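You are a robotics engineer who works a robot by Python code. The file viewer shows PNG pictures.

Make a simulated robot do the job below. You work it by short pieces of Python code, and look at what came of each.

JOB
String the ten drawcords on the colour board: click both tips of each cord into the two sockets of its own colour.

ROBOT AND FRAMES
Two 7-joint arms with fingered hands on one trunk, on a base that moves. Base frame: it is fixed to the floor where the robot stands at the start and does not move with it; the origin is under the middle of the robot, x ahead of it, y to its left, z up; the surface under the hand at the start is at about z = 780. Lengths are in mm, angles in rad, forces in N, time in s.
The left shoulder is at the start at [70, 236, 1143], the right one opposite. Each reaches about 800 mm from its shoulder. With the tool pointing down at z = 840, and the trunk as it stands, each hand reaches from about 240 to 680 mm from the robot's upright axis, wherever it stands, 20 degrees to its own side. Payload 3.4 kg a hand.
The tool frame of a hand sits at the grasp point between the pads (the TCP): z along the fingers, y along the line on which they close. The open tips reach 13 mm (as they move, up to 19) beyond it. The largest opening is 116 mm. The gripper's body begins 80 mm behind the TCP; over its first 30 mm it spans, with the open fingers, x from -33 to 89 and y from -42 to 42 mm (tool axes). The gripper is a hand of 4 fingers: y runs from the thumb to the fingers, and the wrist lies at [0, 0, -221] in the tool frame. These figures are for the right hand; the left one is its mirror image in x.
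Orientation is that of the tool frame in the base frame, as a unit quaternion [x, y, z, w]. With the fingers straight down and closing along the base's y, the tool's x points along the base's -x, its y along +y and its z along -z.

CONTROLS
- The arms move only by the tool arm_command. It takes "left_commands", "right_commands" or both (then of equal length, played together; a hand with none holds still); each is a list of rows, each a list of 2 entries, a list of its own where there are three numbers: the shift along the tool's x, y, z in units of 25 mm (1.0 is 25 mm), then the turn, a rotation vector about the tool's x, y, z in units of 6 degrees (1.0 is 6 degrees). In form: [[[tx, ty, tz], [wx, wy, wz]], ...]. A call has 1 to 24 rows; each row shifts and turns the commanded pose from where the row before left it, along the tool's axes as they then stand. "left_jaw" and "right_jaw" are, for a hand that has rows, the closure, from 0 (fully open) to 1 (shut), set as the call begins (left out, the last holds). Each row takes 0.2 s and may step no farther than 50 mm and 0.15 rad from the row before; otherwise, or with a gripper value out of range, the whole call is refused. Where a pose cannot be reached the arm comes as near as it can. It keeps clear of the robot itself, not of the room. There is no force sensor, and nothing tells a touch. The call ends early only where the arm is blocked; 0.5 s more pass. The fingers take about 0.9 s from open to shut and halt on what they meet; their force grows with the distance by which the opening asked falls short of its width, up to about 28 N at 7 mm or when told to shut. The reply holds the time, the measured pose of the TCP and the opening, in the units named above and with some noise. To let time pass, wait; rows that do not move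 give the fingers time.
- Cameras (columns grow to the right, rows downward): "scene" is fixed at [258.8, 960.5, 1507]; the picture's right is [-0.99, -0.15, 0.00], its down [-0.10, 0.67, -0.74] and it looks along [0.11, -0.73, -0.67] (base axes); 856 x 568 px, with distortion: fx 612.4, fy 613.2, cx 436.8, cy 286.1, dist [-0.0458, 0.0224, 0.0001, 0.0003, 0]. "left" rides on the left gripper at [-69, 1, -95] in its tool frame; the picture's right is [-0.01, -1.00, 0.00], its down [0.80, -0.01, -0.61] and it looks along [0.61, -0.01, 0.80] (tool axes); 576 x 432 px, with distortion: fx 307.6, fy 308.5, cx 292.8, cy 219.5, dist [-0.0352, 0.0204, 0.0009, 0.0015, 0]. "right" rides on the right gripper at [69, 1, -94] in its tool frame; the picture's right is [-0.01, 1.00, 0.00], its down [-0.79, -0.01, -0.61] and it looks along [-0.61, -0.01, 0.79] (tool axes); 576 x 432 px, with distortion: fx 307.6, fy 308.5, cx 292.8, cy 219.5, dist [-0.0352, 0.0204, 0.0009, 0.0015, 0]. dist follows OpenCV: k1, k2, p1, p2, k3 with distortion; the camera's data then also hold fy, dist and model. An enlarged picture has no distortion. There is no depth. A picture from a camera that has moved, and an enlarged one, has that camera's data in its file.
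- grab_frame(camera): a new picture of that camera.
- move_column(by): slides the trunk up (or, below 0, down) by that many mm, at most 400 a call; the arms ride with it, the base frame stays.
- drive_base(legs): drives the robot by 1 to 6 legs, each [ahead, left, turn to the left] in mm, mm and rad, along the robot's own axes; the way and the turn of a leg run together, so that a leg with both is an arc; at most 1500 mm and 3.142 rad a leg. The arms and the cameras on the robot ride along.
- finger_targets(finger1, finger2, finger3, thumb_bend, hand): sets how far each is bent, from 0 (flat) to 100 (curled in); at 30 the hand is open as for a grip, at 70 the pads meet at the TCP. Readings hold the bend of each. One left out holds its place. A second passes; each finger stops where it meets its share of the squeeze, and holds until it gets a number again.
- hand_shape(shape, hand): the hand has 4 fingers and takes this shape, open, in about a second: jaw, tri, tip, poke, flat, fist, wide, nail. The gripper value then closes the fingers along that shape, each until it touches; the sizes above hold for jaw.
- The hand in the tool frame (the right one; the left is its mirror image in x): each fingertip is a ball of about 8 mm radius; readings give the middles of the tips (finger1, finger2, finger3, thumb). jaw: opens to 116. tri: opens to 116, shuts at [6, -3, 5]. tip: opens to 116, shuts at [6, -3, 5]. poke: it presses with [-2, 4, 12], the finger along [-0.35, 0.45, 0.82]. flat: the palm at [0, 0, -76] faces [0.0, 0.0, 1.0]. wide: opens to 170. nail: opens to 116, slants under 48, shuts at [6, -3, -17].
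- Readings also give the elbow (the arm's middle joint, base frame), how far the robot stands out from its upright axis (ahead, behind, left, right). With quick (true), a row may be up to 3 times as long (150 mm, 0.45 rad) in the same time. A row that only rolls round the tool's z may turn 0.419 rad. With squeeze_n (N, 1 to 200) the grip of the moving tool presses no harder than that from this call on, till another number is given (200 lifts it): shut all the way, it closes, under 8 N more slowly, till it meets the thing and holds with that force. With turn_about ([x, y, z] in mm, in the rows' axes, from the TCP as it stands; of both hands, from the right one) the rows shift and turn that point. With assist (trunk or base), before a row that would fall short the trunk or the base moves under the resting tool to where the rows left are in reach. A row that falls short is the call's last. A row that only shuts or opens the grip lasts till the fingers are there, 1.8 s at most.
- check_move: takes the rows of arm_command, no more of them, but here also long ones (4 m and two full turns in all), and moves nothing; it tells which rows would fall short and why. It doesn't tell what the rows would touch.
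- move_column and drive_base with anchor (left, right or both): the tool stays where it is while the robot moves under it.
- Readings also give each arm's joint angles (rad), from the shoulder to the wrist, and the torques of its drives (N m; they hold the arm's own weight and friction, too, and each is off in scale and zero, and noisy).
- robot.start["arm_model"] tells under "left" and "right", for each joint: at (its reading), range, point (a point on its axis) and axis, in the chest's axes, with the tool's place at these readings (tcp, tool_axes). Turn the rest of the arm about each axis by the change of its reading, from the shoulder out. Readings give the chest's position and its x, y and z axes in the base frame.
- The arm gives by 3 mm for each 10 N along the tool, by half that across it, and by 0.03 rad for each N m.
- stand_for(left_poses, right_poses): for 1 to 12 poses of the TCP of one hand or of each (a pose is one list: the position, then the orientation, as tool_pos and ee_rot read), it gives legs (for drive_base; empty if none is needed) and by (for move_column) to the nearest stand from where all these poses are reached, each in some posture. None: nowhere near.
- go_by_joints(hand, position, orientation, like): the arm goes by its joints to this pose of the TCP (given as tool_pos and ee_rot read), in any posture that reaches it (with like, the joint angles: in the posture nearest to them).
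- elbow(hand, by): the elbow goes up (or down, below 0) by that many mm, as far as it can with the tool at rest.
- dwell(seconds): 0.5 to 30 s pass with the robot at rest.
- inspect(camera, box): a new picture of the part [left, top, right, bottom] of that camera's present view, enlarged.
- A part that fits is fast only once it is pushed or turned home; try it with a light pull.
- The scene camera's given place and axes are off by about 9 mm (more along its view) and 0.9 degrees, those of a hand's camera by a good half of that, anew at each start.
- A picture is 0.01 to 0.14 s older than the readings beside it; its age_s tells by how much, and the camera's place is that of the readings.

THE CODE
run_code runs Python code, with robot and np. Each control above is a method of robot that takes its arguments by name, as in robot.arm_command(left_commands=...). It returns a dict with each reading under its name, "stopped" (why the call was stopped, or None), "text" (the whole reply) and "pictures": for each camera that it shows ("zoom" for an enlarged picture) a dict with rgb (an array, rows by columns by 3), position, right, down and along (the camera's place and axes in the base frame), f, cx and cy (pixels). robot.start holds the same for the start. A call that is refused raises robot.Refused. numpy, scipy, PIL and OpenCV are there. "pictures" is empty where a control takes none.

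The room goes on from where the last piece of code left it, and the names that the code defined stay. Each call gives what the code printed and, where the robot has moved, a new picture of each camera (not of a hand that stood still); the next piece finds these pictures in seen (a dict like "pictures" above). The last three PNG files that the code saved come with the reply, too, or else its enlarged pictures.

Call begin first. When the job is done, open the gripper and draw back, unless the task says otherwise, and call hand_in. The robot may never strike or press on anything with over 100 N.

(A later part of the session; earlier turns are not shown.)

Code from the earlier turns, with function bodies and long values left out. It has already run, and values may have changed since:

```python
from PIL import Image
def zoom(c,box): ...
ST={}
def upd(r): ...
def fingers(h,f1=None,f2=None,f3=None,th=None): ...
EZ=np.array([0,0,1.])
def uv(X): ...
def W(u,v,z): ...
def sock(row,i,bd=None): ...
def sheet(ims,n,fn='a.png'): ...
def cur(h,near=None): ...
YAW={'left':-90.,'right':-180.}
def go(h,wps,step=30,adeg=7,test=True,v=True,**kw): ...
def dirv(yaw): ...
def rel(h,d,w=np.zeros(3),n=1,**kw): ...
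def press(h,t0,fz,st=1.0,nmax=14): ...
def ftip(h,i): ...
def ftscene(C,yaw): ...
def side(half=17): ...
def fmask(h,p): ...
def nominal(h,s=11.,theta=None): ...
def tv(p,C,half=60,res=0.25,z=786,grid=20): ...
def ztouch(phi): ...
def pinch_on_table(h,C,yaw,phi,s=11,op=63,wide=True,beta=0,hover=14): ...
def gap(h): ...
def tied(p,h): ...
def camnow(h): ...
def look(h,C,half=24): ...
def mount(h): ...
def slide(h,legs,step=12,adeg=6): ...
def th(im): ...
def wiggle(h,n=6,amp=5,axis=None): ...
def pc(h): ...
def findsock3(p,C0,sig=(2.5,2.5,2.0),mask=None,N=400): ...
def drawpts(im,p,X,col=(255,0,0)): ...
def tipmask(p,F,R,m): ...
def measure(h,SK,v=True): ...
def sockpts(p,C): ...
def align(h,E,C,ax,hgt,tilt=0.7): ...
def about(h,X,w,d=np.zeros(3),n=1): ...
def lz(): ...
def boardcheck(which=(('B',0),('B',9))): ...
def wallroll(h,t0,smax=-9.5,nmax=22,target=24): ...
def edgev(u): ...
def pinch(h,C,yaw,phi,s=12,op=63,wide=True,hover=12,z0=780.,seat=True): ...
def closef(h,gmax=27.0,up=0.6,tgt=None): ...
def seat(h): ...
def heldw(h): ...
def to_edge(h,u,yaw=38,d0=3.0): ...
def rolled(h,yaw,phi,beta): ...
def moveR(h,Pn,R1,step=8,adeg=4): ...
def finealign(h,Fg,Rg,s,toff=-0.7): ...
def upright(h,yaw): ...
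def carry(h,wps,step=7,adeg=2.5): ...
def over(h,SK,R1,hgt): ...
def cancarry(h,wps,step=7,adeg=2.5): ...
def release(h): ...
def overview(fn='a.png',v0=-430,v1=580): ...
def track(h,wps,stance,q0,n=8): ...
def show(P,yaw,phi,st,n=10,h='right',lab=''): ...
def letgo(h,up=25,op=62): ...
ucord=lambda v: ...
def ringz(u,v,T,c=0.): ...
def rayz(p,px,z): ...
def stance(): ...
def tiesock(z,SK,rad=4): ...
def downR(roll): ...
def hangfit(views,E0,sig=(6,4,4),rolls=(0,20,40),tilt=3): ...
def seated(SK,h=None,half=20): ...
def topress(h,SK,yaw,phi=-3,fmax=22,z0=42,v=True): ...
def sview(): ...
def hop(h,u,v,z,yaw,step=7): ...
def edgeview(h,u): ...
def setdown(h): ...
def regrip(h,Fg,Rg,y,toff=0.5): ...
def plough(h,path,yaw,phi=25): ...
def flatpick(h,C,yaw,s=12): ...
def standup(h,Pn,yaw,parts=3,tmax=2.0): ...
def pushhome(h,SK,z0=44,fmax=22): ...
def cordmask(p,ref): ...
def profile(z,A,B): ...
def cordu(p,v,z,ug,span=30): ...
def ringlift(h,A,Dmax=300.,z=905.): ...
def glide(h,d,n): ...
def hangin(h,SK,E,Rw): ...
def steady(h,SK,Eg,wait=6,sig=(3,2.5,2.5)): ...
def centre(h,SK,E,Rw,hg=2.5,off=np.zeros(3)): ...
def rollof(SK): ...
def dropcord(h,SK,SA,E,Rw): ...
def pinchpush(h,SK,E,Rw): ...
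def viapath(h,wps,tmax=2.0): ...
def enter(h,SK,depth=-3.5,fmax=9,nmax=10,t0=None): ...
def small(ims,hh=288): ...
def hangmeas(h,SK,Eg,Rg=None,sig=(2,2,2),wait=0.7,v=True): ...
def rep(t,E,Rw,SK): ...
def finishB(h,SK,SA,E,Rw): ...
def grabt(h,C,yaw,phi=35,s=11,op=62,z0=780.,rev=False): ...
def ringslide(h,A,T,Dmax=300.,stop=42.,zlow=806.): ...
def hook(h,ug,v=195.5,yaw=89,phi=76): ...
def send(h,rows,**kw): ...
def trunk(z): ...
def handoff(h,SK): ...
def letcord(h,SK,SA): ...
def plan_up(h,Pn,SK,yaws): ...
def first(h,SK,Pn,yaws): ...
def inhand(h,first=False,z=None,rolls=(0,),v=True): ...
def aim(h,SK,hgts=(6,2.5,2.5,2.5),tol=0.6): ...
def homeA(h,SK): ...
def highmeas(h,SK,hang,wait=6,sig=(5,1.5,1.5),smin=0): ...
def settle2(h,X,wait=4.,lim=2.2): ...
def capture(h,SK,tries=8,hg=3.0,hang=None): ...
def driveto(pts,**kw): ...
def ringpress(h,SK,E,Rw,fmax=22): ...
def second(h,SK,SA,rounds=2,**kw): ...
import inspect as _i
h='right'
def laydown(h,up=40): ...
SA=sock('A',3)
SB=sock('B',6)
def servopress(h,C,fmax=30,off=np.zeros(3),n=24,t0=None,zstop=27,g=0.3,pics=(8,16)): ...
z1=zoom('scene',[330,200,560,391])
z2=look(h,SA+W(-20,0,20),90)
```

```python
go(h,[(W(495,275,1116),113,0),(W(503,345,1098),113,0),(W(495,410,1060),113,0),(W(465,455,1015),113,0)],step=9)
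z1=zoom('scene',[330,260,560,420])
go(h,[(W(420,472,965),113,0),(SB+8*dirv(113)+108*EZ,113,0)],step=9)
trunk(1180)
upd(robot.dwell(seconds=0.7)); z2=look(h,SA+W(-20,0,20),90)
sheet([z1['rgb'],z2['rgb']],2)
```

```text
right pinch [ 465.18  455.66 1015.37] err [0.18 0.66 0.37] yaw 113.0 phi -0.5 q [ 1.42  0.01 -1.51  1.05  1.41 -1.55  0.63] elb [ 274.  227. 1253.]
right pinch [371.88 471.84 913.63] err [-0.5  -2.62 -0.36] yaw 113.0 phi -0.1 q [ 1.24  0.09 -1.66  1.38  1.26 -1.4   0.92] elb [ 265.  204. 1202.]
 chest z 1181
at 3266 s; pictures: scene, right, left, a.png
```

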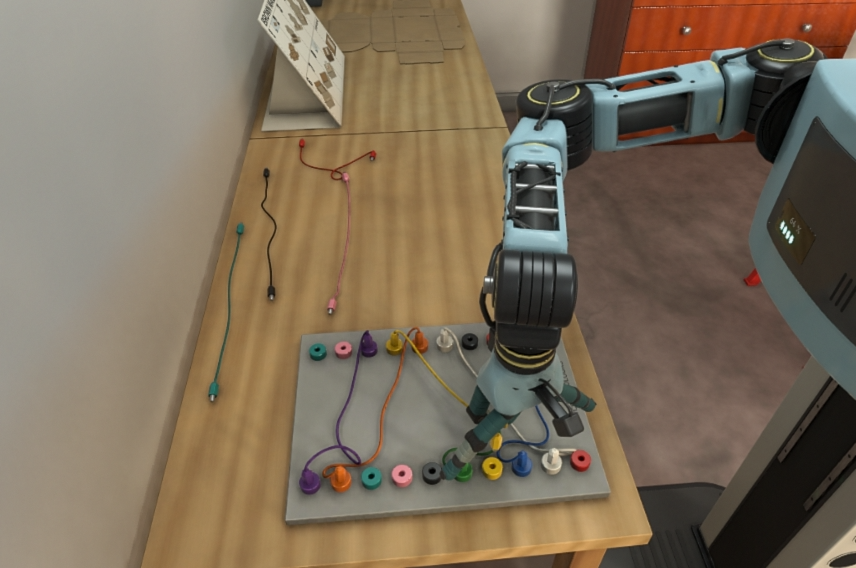

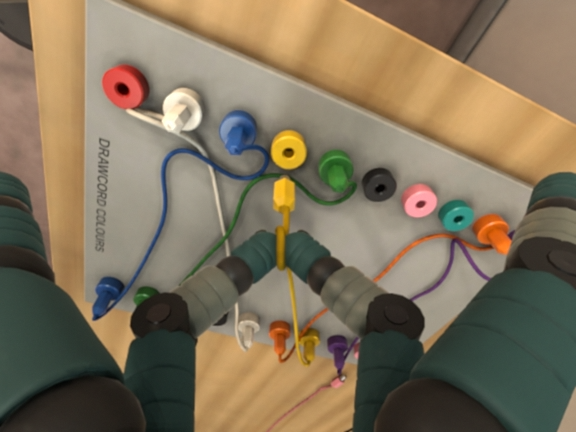

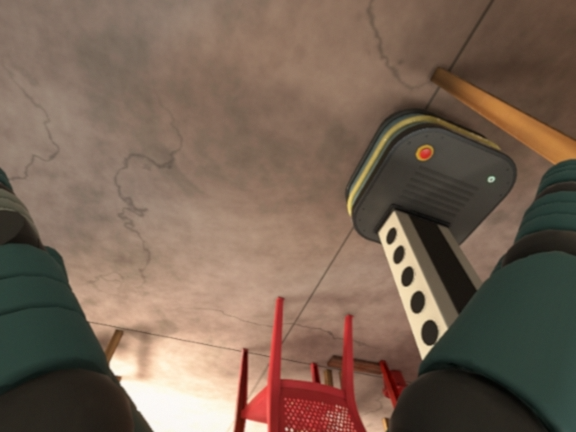

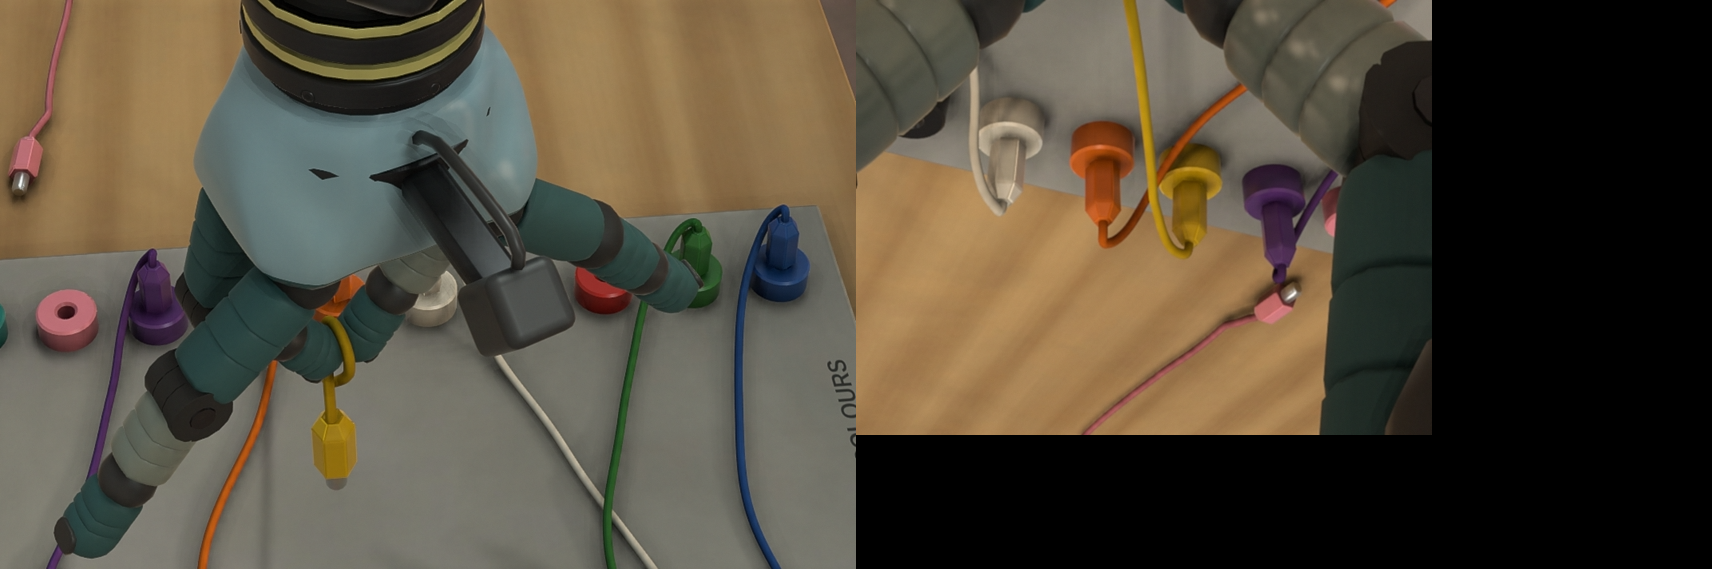

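```python
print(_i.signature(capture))
second(h,SB,SA)
```

```text
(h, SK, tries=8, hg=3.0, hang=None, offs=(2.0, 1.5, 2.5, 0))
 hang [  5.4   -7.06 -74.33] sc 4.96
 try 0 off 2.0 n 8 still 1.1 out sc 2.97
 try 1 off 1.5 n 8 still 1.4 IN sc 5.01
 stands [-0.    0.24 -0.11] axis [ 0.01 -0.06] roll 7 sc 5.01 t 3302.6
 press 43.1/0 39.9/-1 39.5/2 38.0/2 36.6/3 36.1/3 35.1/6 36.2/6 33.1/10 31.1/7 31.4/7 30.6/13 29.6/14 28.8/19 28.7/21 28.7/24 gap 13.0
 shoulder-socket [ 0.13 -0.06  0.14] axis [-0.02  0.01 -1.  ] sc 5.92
at 3327 s; pictures: scene, right, a.png, c.png, b.png
```

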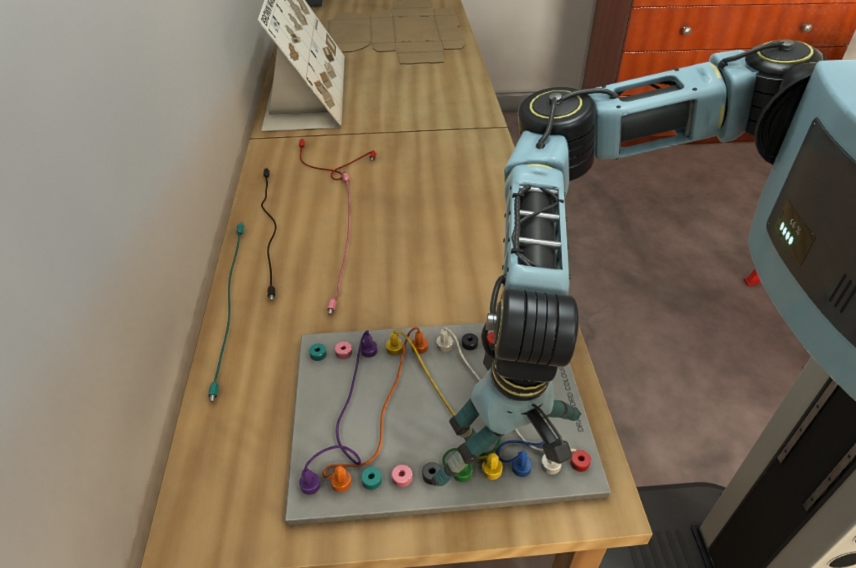

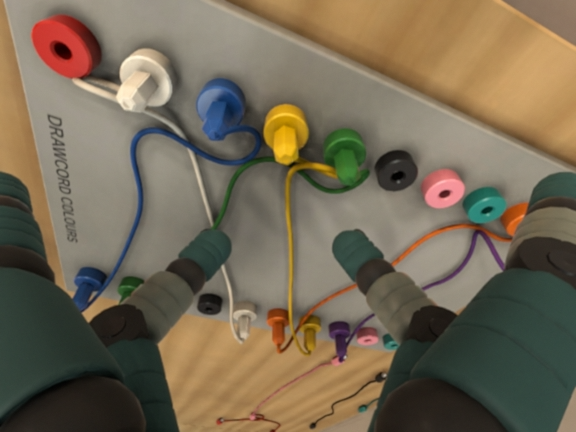

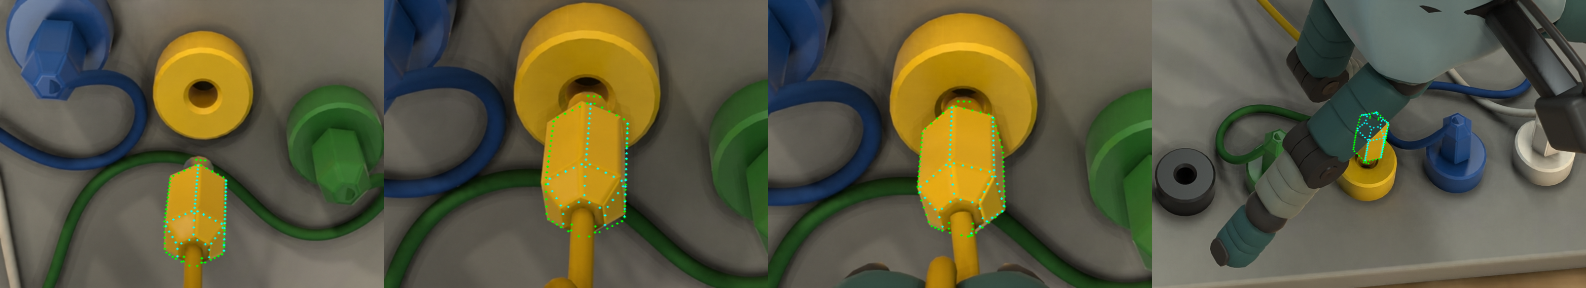

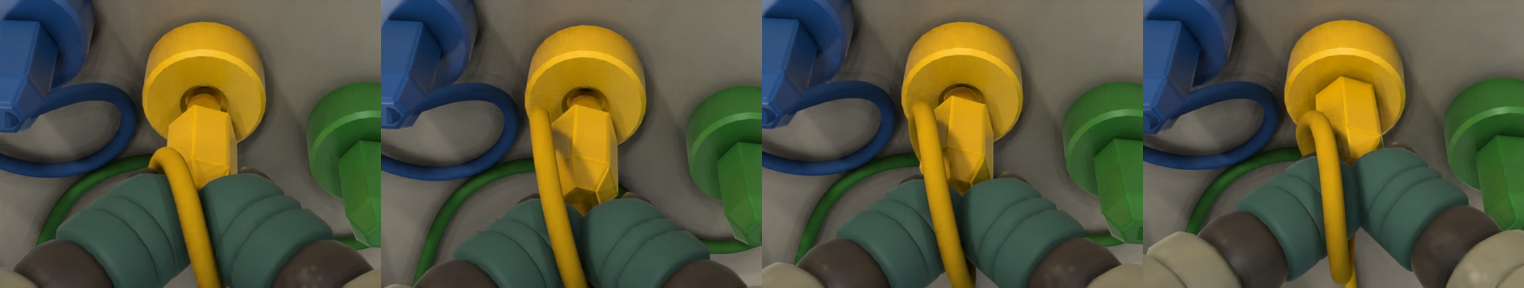

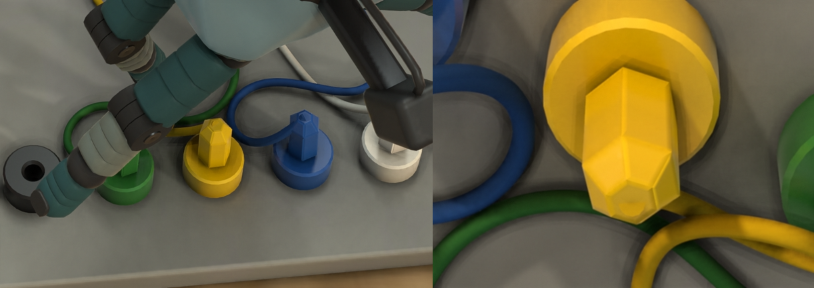

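```python
rel(h,(925-cur(h)[0][2])*EZ,n=4)
driveto([(-65,240),(70,240)])
trunk(1150)
SA=sock('A',1); SB=sock('B',3)
fingers(h,f2=60,f3=60)
go(h,[(W(580,130,890),90,35),(W(592,120,835),82,70)])
im=flatpick(h,W(595,135,786),82,s=11)
Image.fromarray(im).save('a.png')
print(np.array(ST['right_joint angles']),uv(np.array(ST['right_elbow'])))
```

```text
base -66 241 -1 pinch [378.91 255.86 925.09] q [ 1.46  0.09 -1.55  1.49  1.38 -1.69  0.99]
 base 69 239 -1 pinch [514.89 251.42 926.62] q [ 1.46  0.09 -1.55  1.49  1.38 -1.69  0.99]
 chest z 1153
right pinch [592.16 118.39 835.91] err [ 0.16 -1.61  0.91] yaw 81.8 phi 69.8 q [ 0.65  0.78 -0.87  1.36  2.23 -1.02  0.03] elb [ 277. -178.  995.]
 tip front [597.12 145.17 787.37] yaw 83.0 pitch -0.5 roll 0.1 score 5.83
 tip front [598.08 145.48 786.83] yaw 83.4 pitch -0.9 roll 0.1 score 5.67
 press 5 [597.69 134.46 785.01] [-0.38  1.9  -8.02]
 fine [-1.09  0.29] closed [-18.7  11.2   6.4 -19.1 -14.9   7.4] [ 0.58  1.81 -3.55]
 press 4 [595.02 134.02 786.91] [ -0.16   1.6  -13.34]
 held: s -9.6 t 0.0 theta 80.5 roll 0.4 gap 26.1
[ 0.6   0.57 -0.83  1.02  2.37 -1.17 -0.28] [ 289.48 -129.93  964.  ]
at 3350 s; pictures: scene, right, left, a.png
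```

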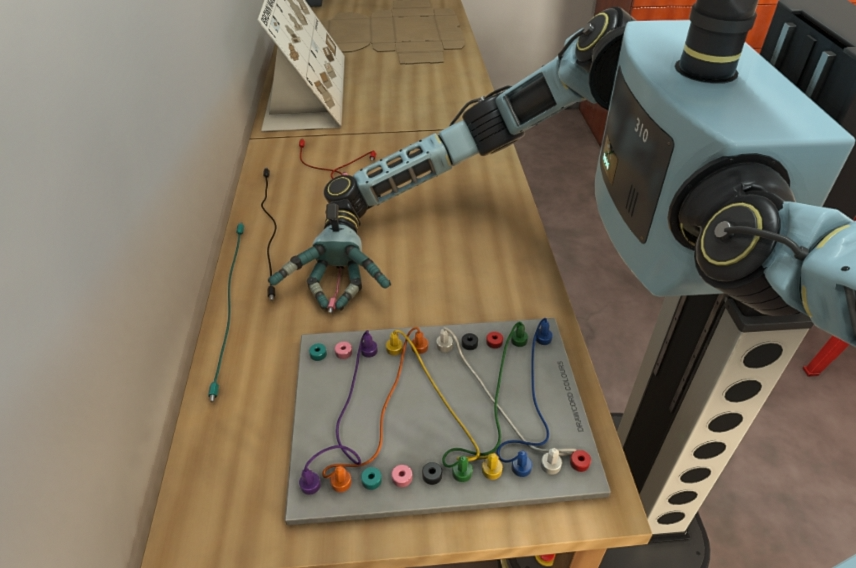

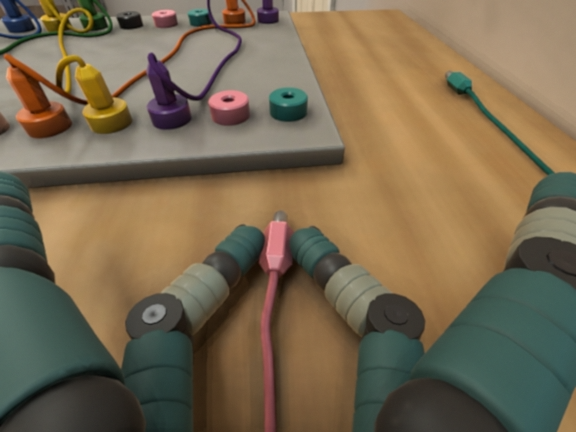

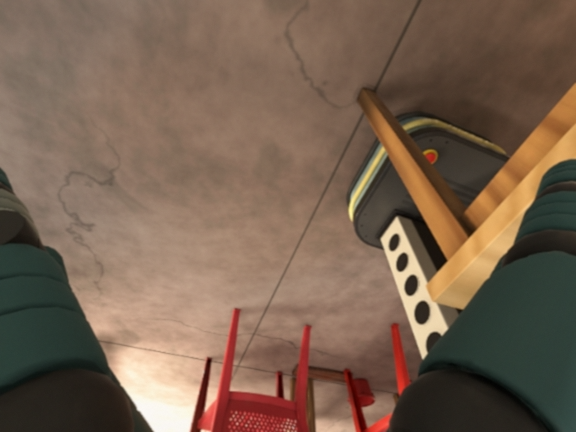

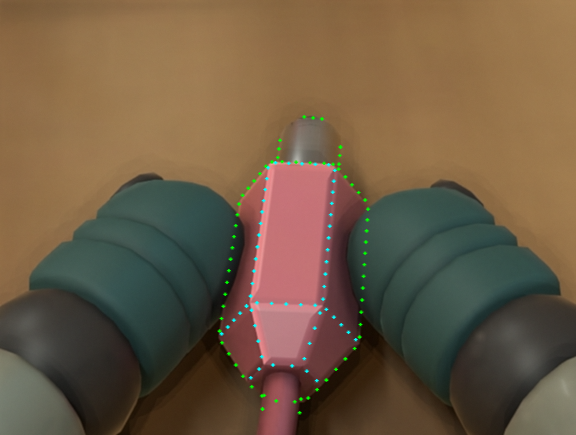

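```python
hop(h,585,176,798,82); hop(h,582,125,800,82)
first(h,SA,W(580,122,814),(45,135,165,105))
```

```text
at [586.22 173.66 798.8 ] q [ 0.59  0.55 -0.84  1.12  2.33 -1.1  -0.22] gap 26.1
 held: s -9.7 t 0.2 theta 80.3 roll 0.6 gap 26.1
 at [582.5  123.43 801.3 ] q [ 0.56  0.63 -0.79  1.1   2.36 -1.2  -0.25] gap 26.1
 held: s -10.7 t 1.4 theta 79.9 roll 0.5 gap 26.1
 way [(45, 20)] 45
 at [580.2  119.97 815.27] q [ 1.13  0.71 -1.38  1.72  1.15 -1.18  1.78] gap 25.1
 held: s -9.8 t 1.0 theta 80.4 roll -3.3 gap 25.1
 at [578.21 122.67 812.14] q [ 1.27  0.27 -1.46  1.1   1.37 -1.62  1.59] gap 25.1
 held: s -10.3 t 2.0 theta 80.9 roll -3.9 gap 25.1
 at [574.12 251.42 840.38] q [ 1.35 -0.17 -1.46  0.69  1.37 -1.65  1.63] gap 25.1
 pin-hole [-0.05  2.73 11.8 ] axis [0.02 0.02] t 1.9 s -10.1 gap 25.1
 pin-hole [-0.96 -0.73  6.9 ] axis [-0.    0.01] t 2.5 s -10.5 gap 25.1
 pin-hole [ 0.19 -0.33  2.16] axis [0.01 0.  ] t 2.7 s -10.7 gap 25.1
 pin-hole [ 0.2  -0.33  2.17] axis [ 0.01  0.   -1.  ] fz 0.0 t 2.7 s -10.7 roll -6 gap 25.1
 pin-hole [ 0.55 -0.36  1.72] axis [ 0.01 -0.   -1.  ] fz -0.1 t 2.8 s -10.6 roll -5 gap 25.1
 pin-hole [ 0.4  -0.12 -0.01] axis [ 0.01  0.   -1.  ] fz -0.2 t 2.8 s -10.7 roll -6 gap 25.1
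 pin-hole [ 0.89 -0.28 -0.33] axis [ 0.01 -0.01 -1.  ] fz -0.2 t 2.4 s -10.4 roll -5 gap 25.1
 pin-hole [-0.61 -0.61 -2.69] axis [ 0.01  0.03 -1.  ] fz -0.8 t 3.9 s -10.7 roll -7 gap 25.1
 pin-hole [-0.74 -0.66 -3.41] axis [ 0.03  0.02 -1.  ] fz -2.2 t 4.6 s -10.9 roll -8 gap 24.1
 pin-hole [-1.12 -0.88 -3.89] axis [-0.    0.01 -1.  ] fz -2.9 t 4.3 s -10.5 roll -8 gap 24.1
at 3378 s; pictures: scene, right, a.png
```

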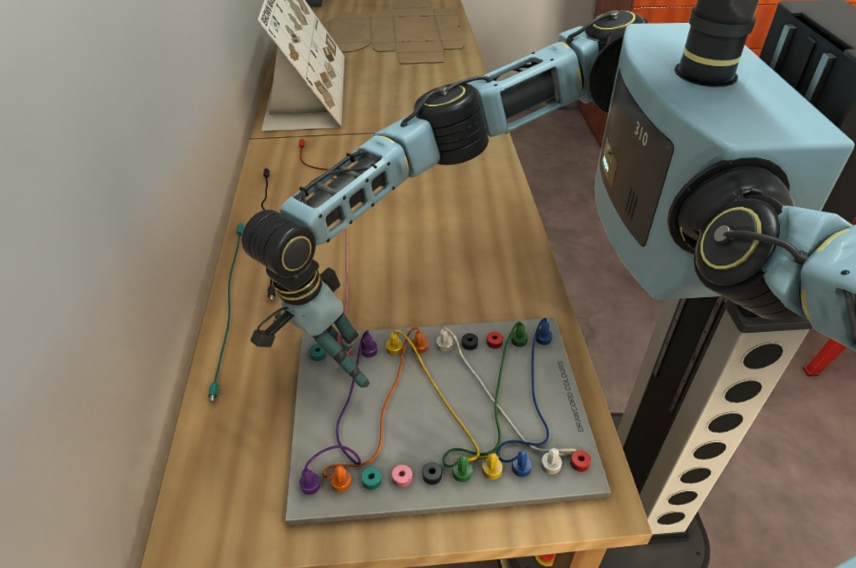

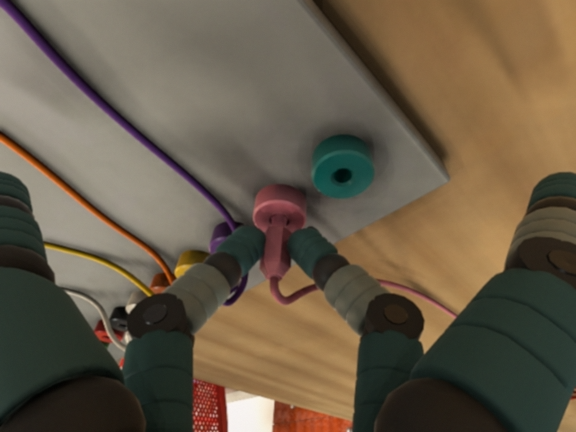

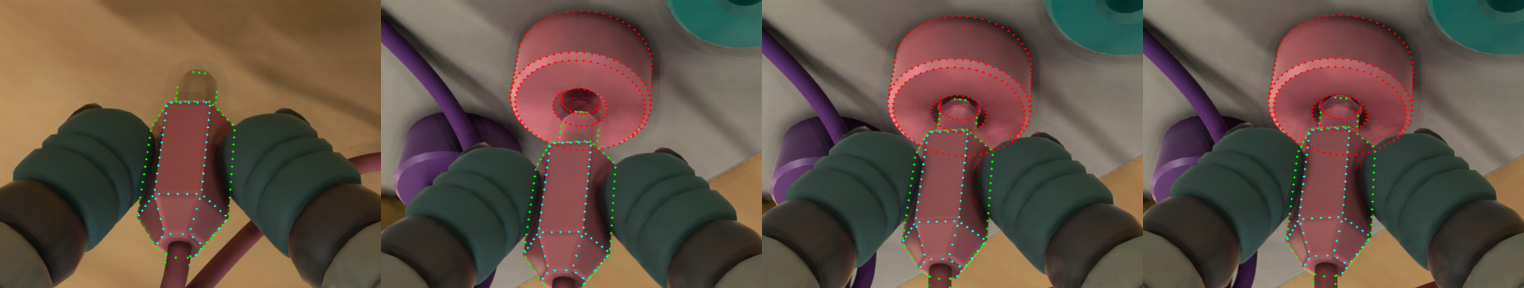

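```python
ims=homeA(h,SA); sheet(ims,2)
overview('b.png')
```

```text
press 39.6/1 37.8/4 36.6/5 33.0/3 33.0/4 32.4/7 32.2/10 32.0/18 32.3/19 32.5/22 gap 11.3
 shoulder-socket [-0.12  0.23  0.62] axis [ 0.02 -0.01 -1.  ] sc 3.40
at 3394 s; pictures: scene, right, a.png, b.png
```

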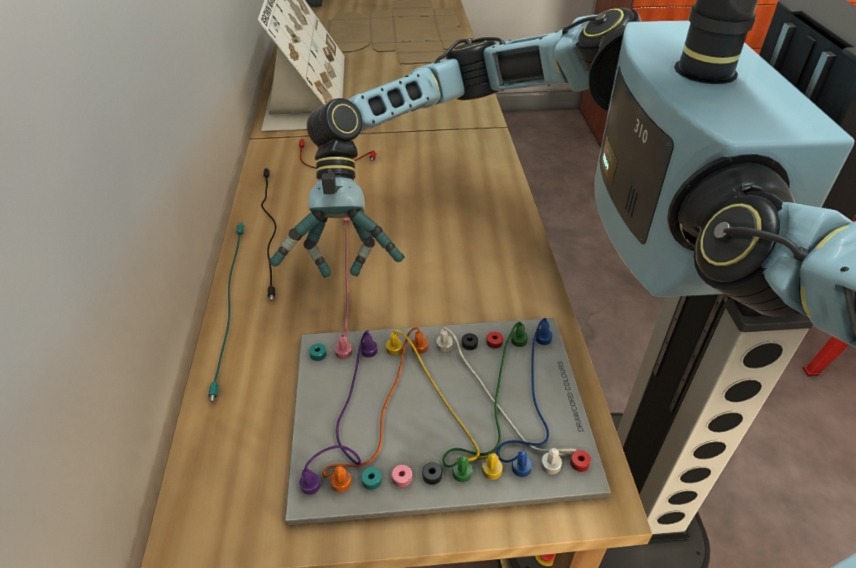

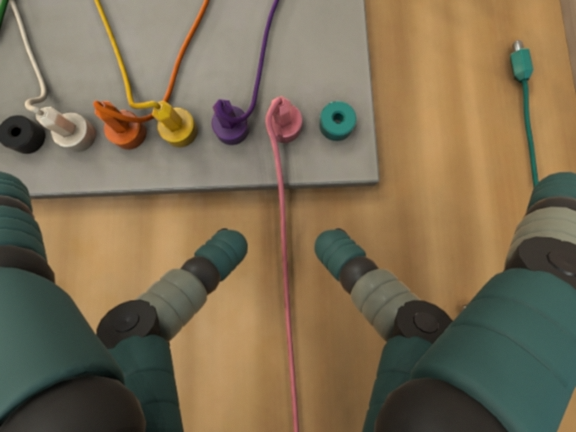

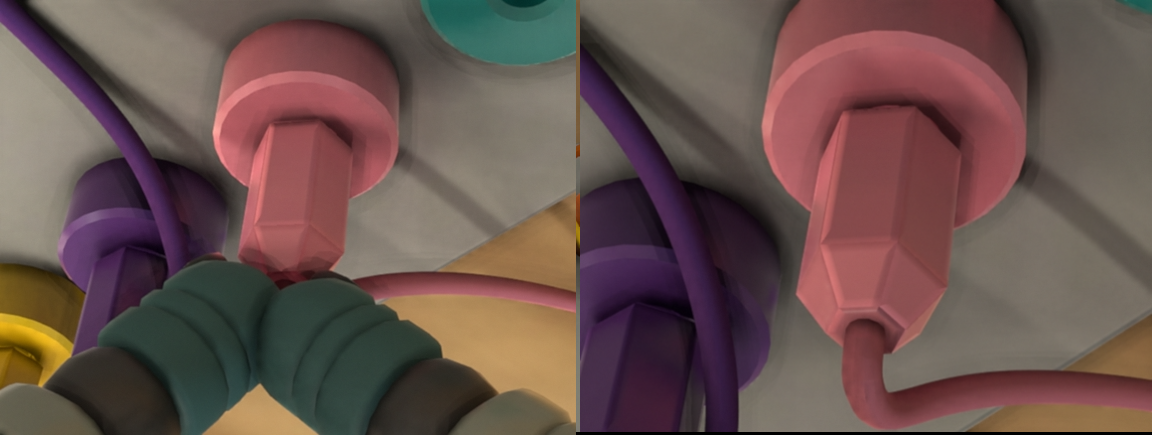

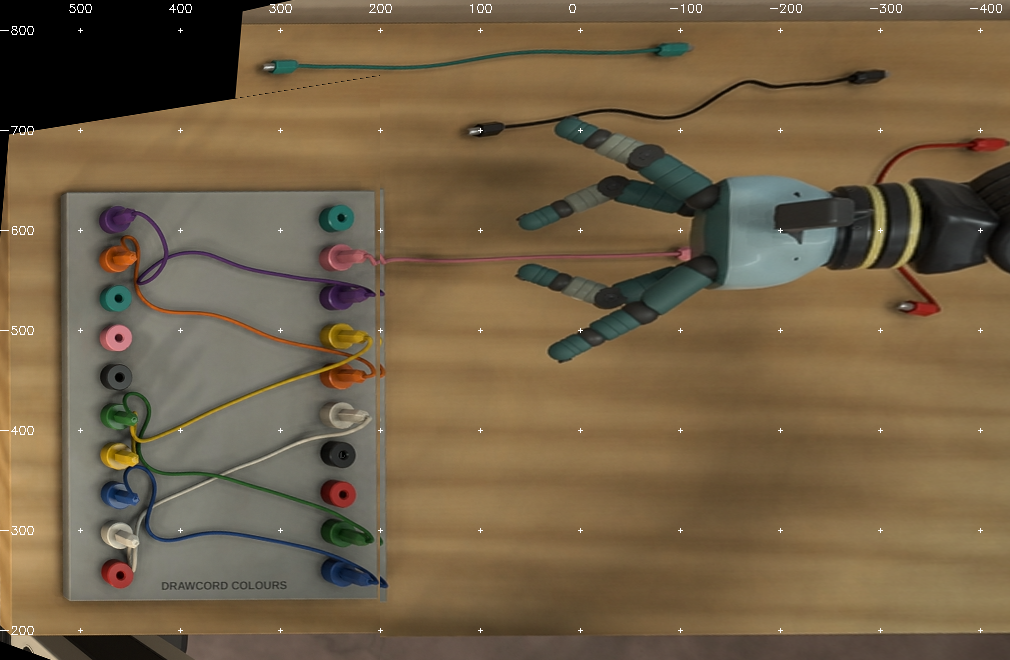

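```python
go(h,[(SA+W(0,-20,90),110,10),(SA+W(0,0,70),140,0)],v=False)
log,im=topress(h,SA,140,phi=0,fmax=24,z0=40)
fingers(h,f2=60,f3=60); rel(h,10*EZ)
d1,i2=seated(SA,h); sheet([im,i2[:,-576:]],2)
go(h,[(SA+W(0,-20,90),YAW[h],0),(SA+W(0,-95,70),88,45)],v=False)
z=zoom('scene',[300,320,405,390]); Image.fromarray(z['rgb']).save('b.png')
```

```text
36.3/1 34.8/1 35.0/2 33.1/3 32.4/5 31.3/6 32.5/8 32.2/10 30.9/14 30.5/16 32.0/20 30.1/20 31.9/26 gap 11.7
 shoulder-socket [ 0.21 -0.07 -0.14] axis [-0.04 -0.05 -1.  ] sc 3.70
at 3414 s; pictures: scene, a.png, b.png
```

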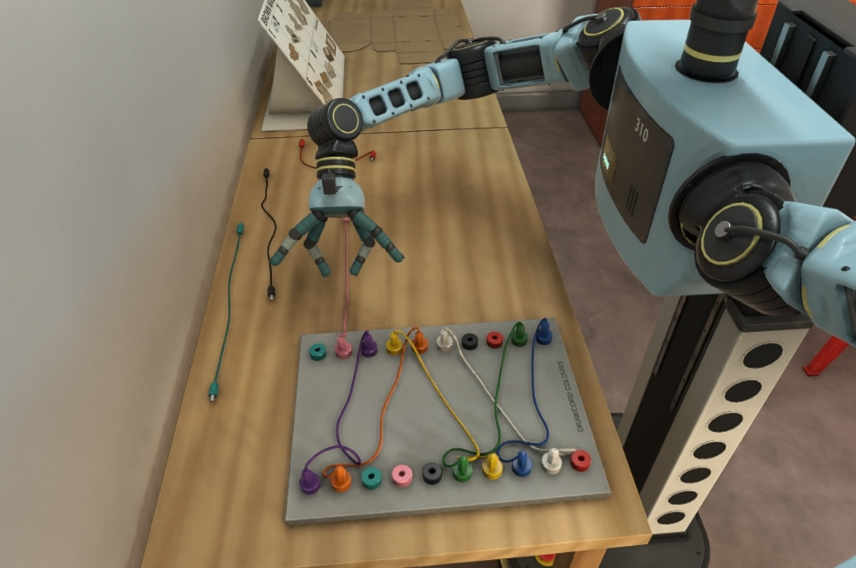

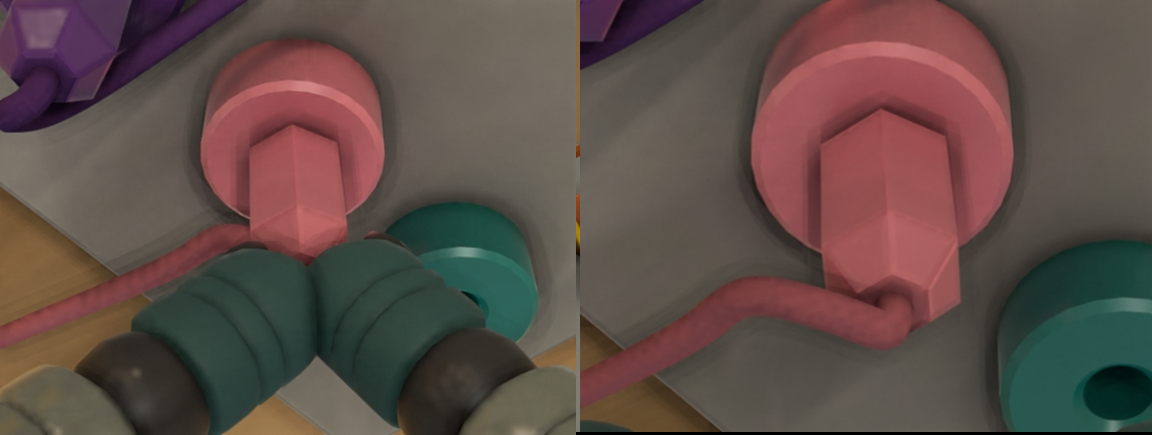

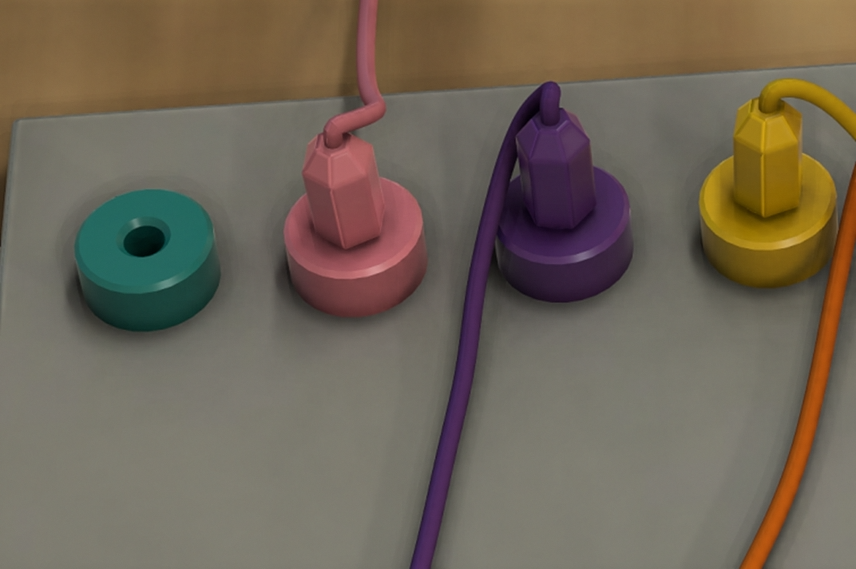

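```python
ims=hook(h,570); sheet(ims,3)
```

```text
cord at u 569.5 contrast 51
 press 6 [570.77 189.3  785.87] [ 1.79  0.96 -4.79]
 at [570.38 191.84 787.97] [ 1.16  1.45 -0.89]
 closed 0 [-18.5   6.9   2.7 -19.3  -5.8   3.2]
 gap 12.7
 gap 12.7
at 3428 s; pictures: scene, right, a.png
```

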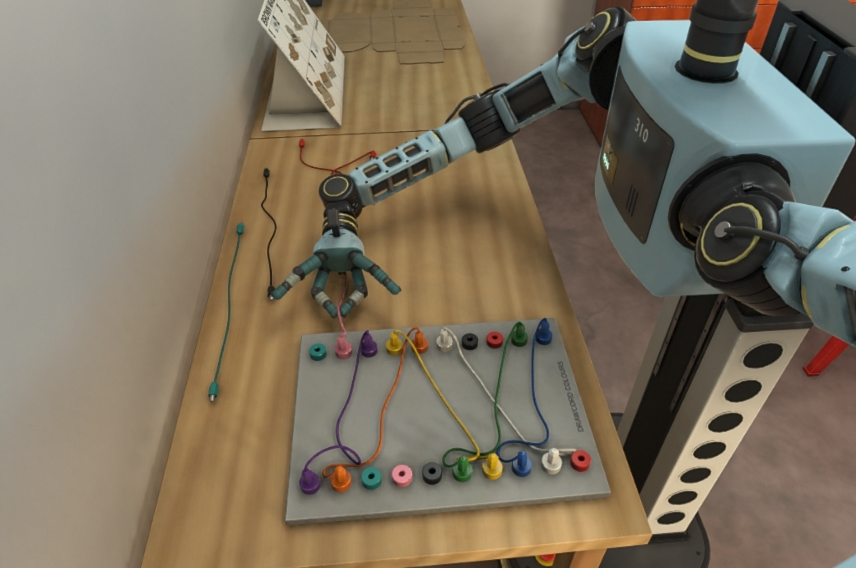

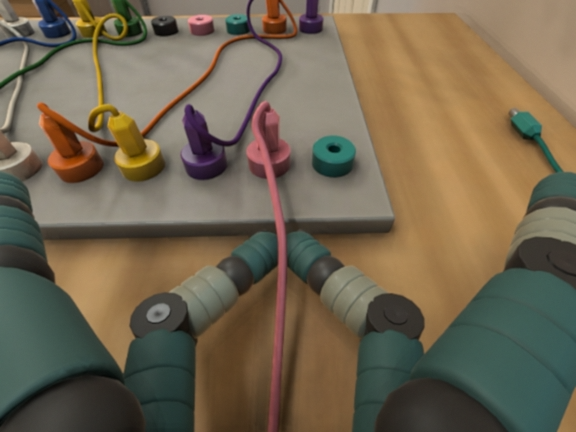

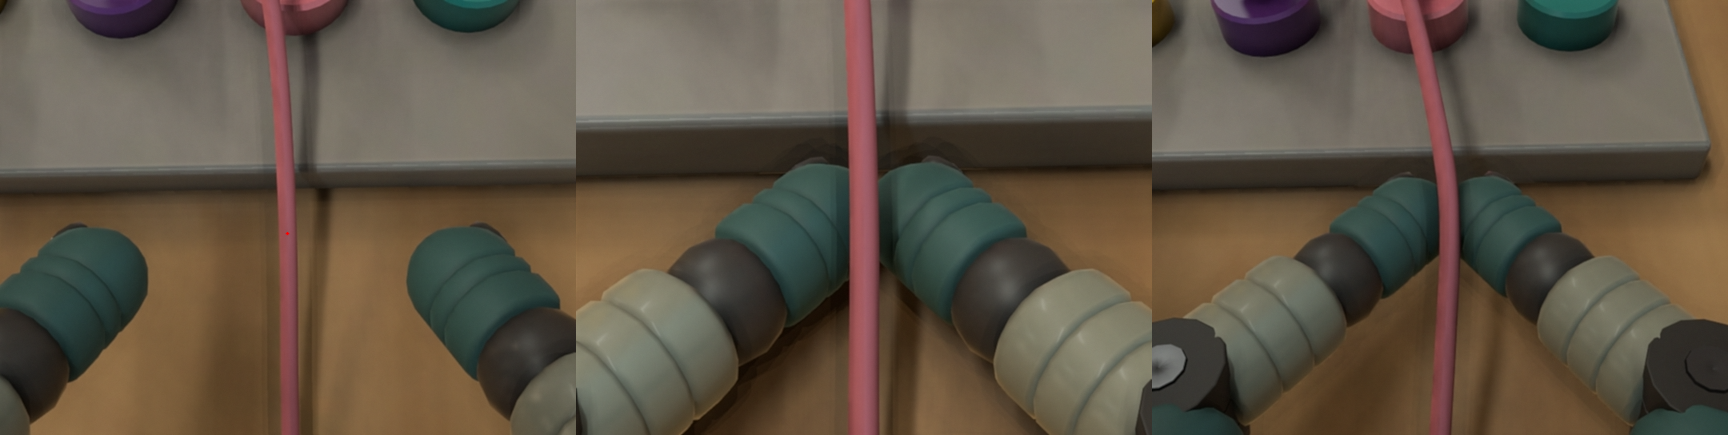

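```python
T=W(576,-95,786)
ims=ringslide(h,SA,T)
i3=ringlift(h,SA)
sheet(ims+[i3],3)
```

```text
gaps 12.7 12.7 L 344
right pinch [577.64 -40.23 903.42] err [ 0.99  0.41 -1.58] yaw 90.7 phi 15.1 q [ 1.24  0.98 -1.21  1.58  1.62 -1.53  0.54] elb [ 302. -214. 1106.]
at 3440 s; pictures: scene, right, a.png
```

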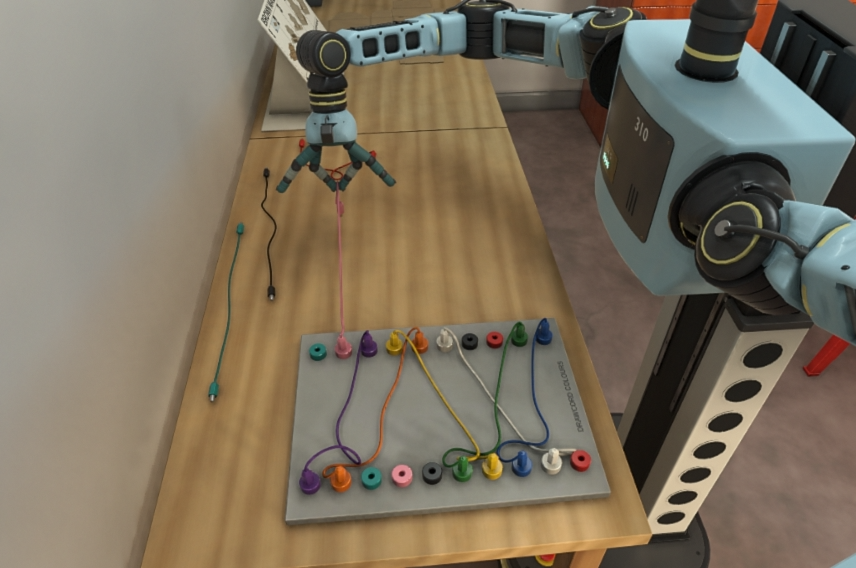

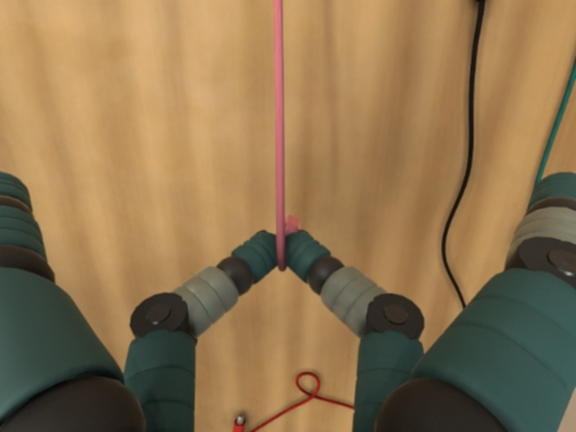

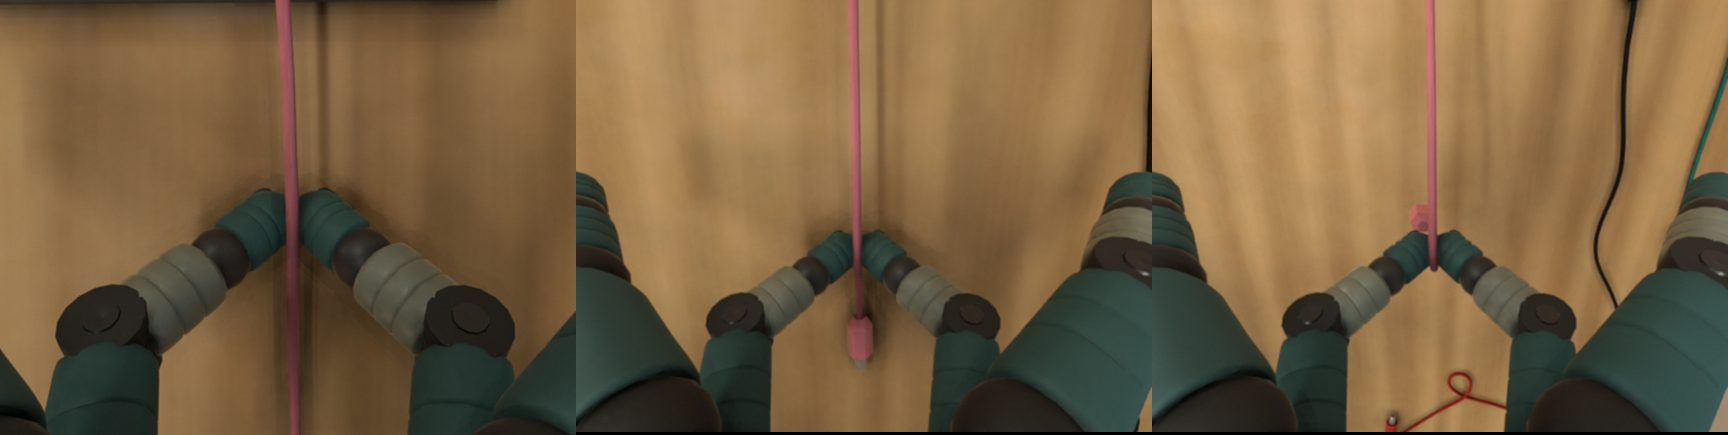

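```python
def arcp(A,ang,R=280.,du=0.):
    a=np.radians(ang); return A+26*EZ+W(du,-R*np.cos(a),R*np.sin(a))-W(0,0,0)
trunk(1290)
go(h,[(arcp(SA,30,288),92,10),(arcp(SA,50,282),98,4),(arcp(SA,70,278),105,0),(arcp(SA,90,276,-10),112,0)],step=11)
driveto([(50,240,32),(-42,378)],anchor='right')
print(stance())
go(h,[(arcp(SA,110,276,-15),118,0),(arcp(SA,130,272,-30),124,0),(arcp(SA,148,262,-55),128,0),(SB+8*dirv(128)+108*EZ,128,0)],step=10)
trunk(1180)
upd(robot.dwell(seconds=0.7))
```

```text
chest z 1288
right pinch [ 561.61  248.74 1108.28] err [-0.13 -0.25  0.29] yaw 112.4 phi -0.3 q [ 1.5   0.1  -1.35  1.32  1.44 -1.76  0.8 ] elb [ 410.   -4. 1279.]
 base 50 239 33 pinch [ 560.34  251.36 1107.97] q [ 1.4   1.03 -1.23  1.95  1.56 -1.79  1.07]
 base -43 377 32 pinch [ 559.92  250.95 1107.57] q [ 1.33  1.35 -1.16  1.76  1.55 -1.75  0.56]
(array([-43.38, 377.2 ]), np.float64(0.5614179169648109))
right pinch [488.57 474.   912.75] err [ 1.09 -0.15 -1.24] yaw 128.0 phi -0.1 q [ 1.1   0.7  -1.39  1.56  1.21 -1.43  0.75] elb [ 400.  194. 1189.]
 chest z 1178
at 3476 s; pictures: scene, right, left
```

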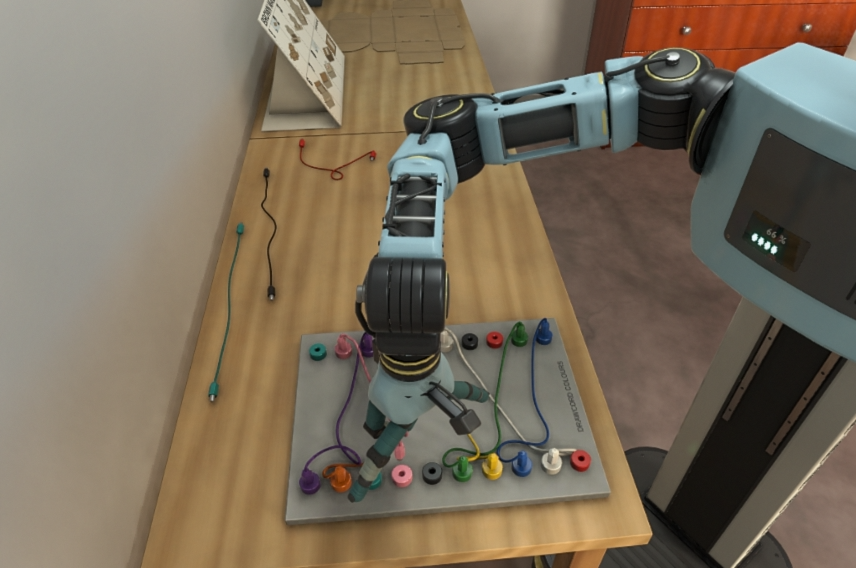

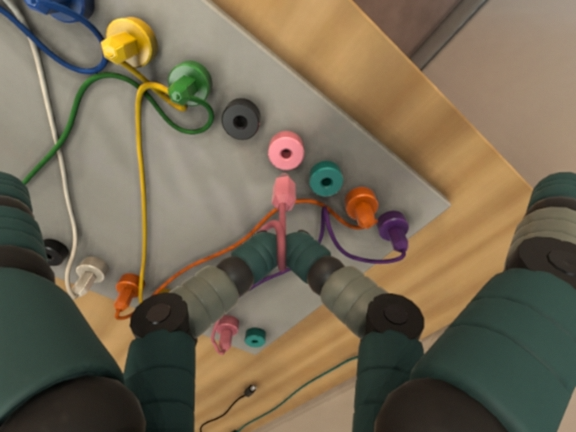

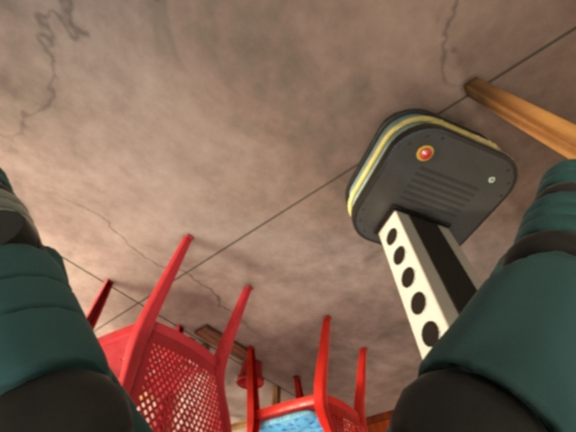

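```python
second(h,SB,SA)
```

```text
hang [  6.01  -5.72 -75.87] sc 4.08
 try 0 off 2.0 n 8 still 0.4 IN sc 4.21
 stands [-0.11  0.34 -0.08] axis [-0.04  0.05] roll 42 sc 4.21 t 3497.9
 press 42.1/0 42.0/0 39.3/0 37.9/-0 36.4/0 35.2/-0 33.1/0 31.7/-0 gap 13.0
 hang [  6.46  -4.8  -72.31] sc 4.24
 try 0 off 2.0 n 8 still 0.5 out sc 2.76
 try 1 off 1.5 n 8 still 0.9 out sc 2.74
 try 2 off 2.5 n 8 still 0.7 out sc 2.71
 try 3 off 0.0 n 8 still 1.5 out sc 2.70
 hang [  6.6   -6.31 -73.37] sc 4.02
 try 4 off 2.0 n 8 still 0.4 out sc 3.02
 try 5 off 1.5 n 8 still 2.1 out sc 2.58
 try 6 off 2.5 n 8 still 1.3 out sc 2.40
 try 7 off 0.0 n 8 still 0.4 out sc 2.97
Traceback (most recent call last):
  File "code223", line 1, in <module>
    second(h,SB,SA)
    ~~~~~~^^^^^^^^^
  File "code183", line 18, in second
    E,Rw=capture(h,SK,**kw); log=ringpress(h,SK,E,Rw)
         ~~~~~~~^^^^^^^^^^^
Halt: not captured
at 3641 s; pictures: scene, right, c.png, a.png
```

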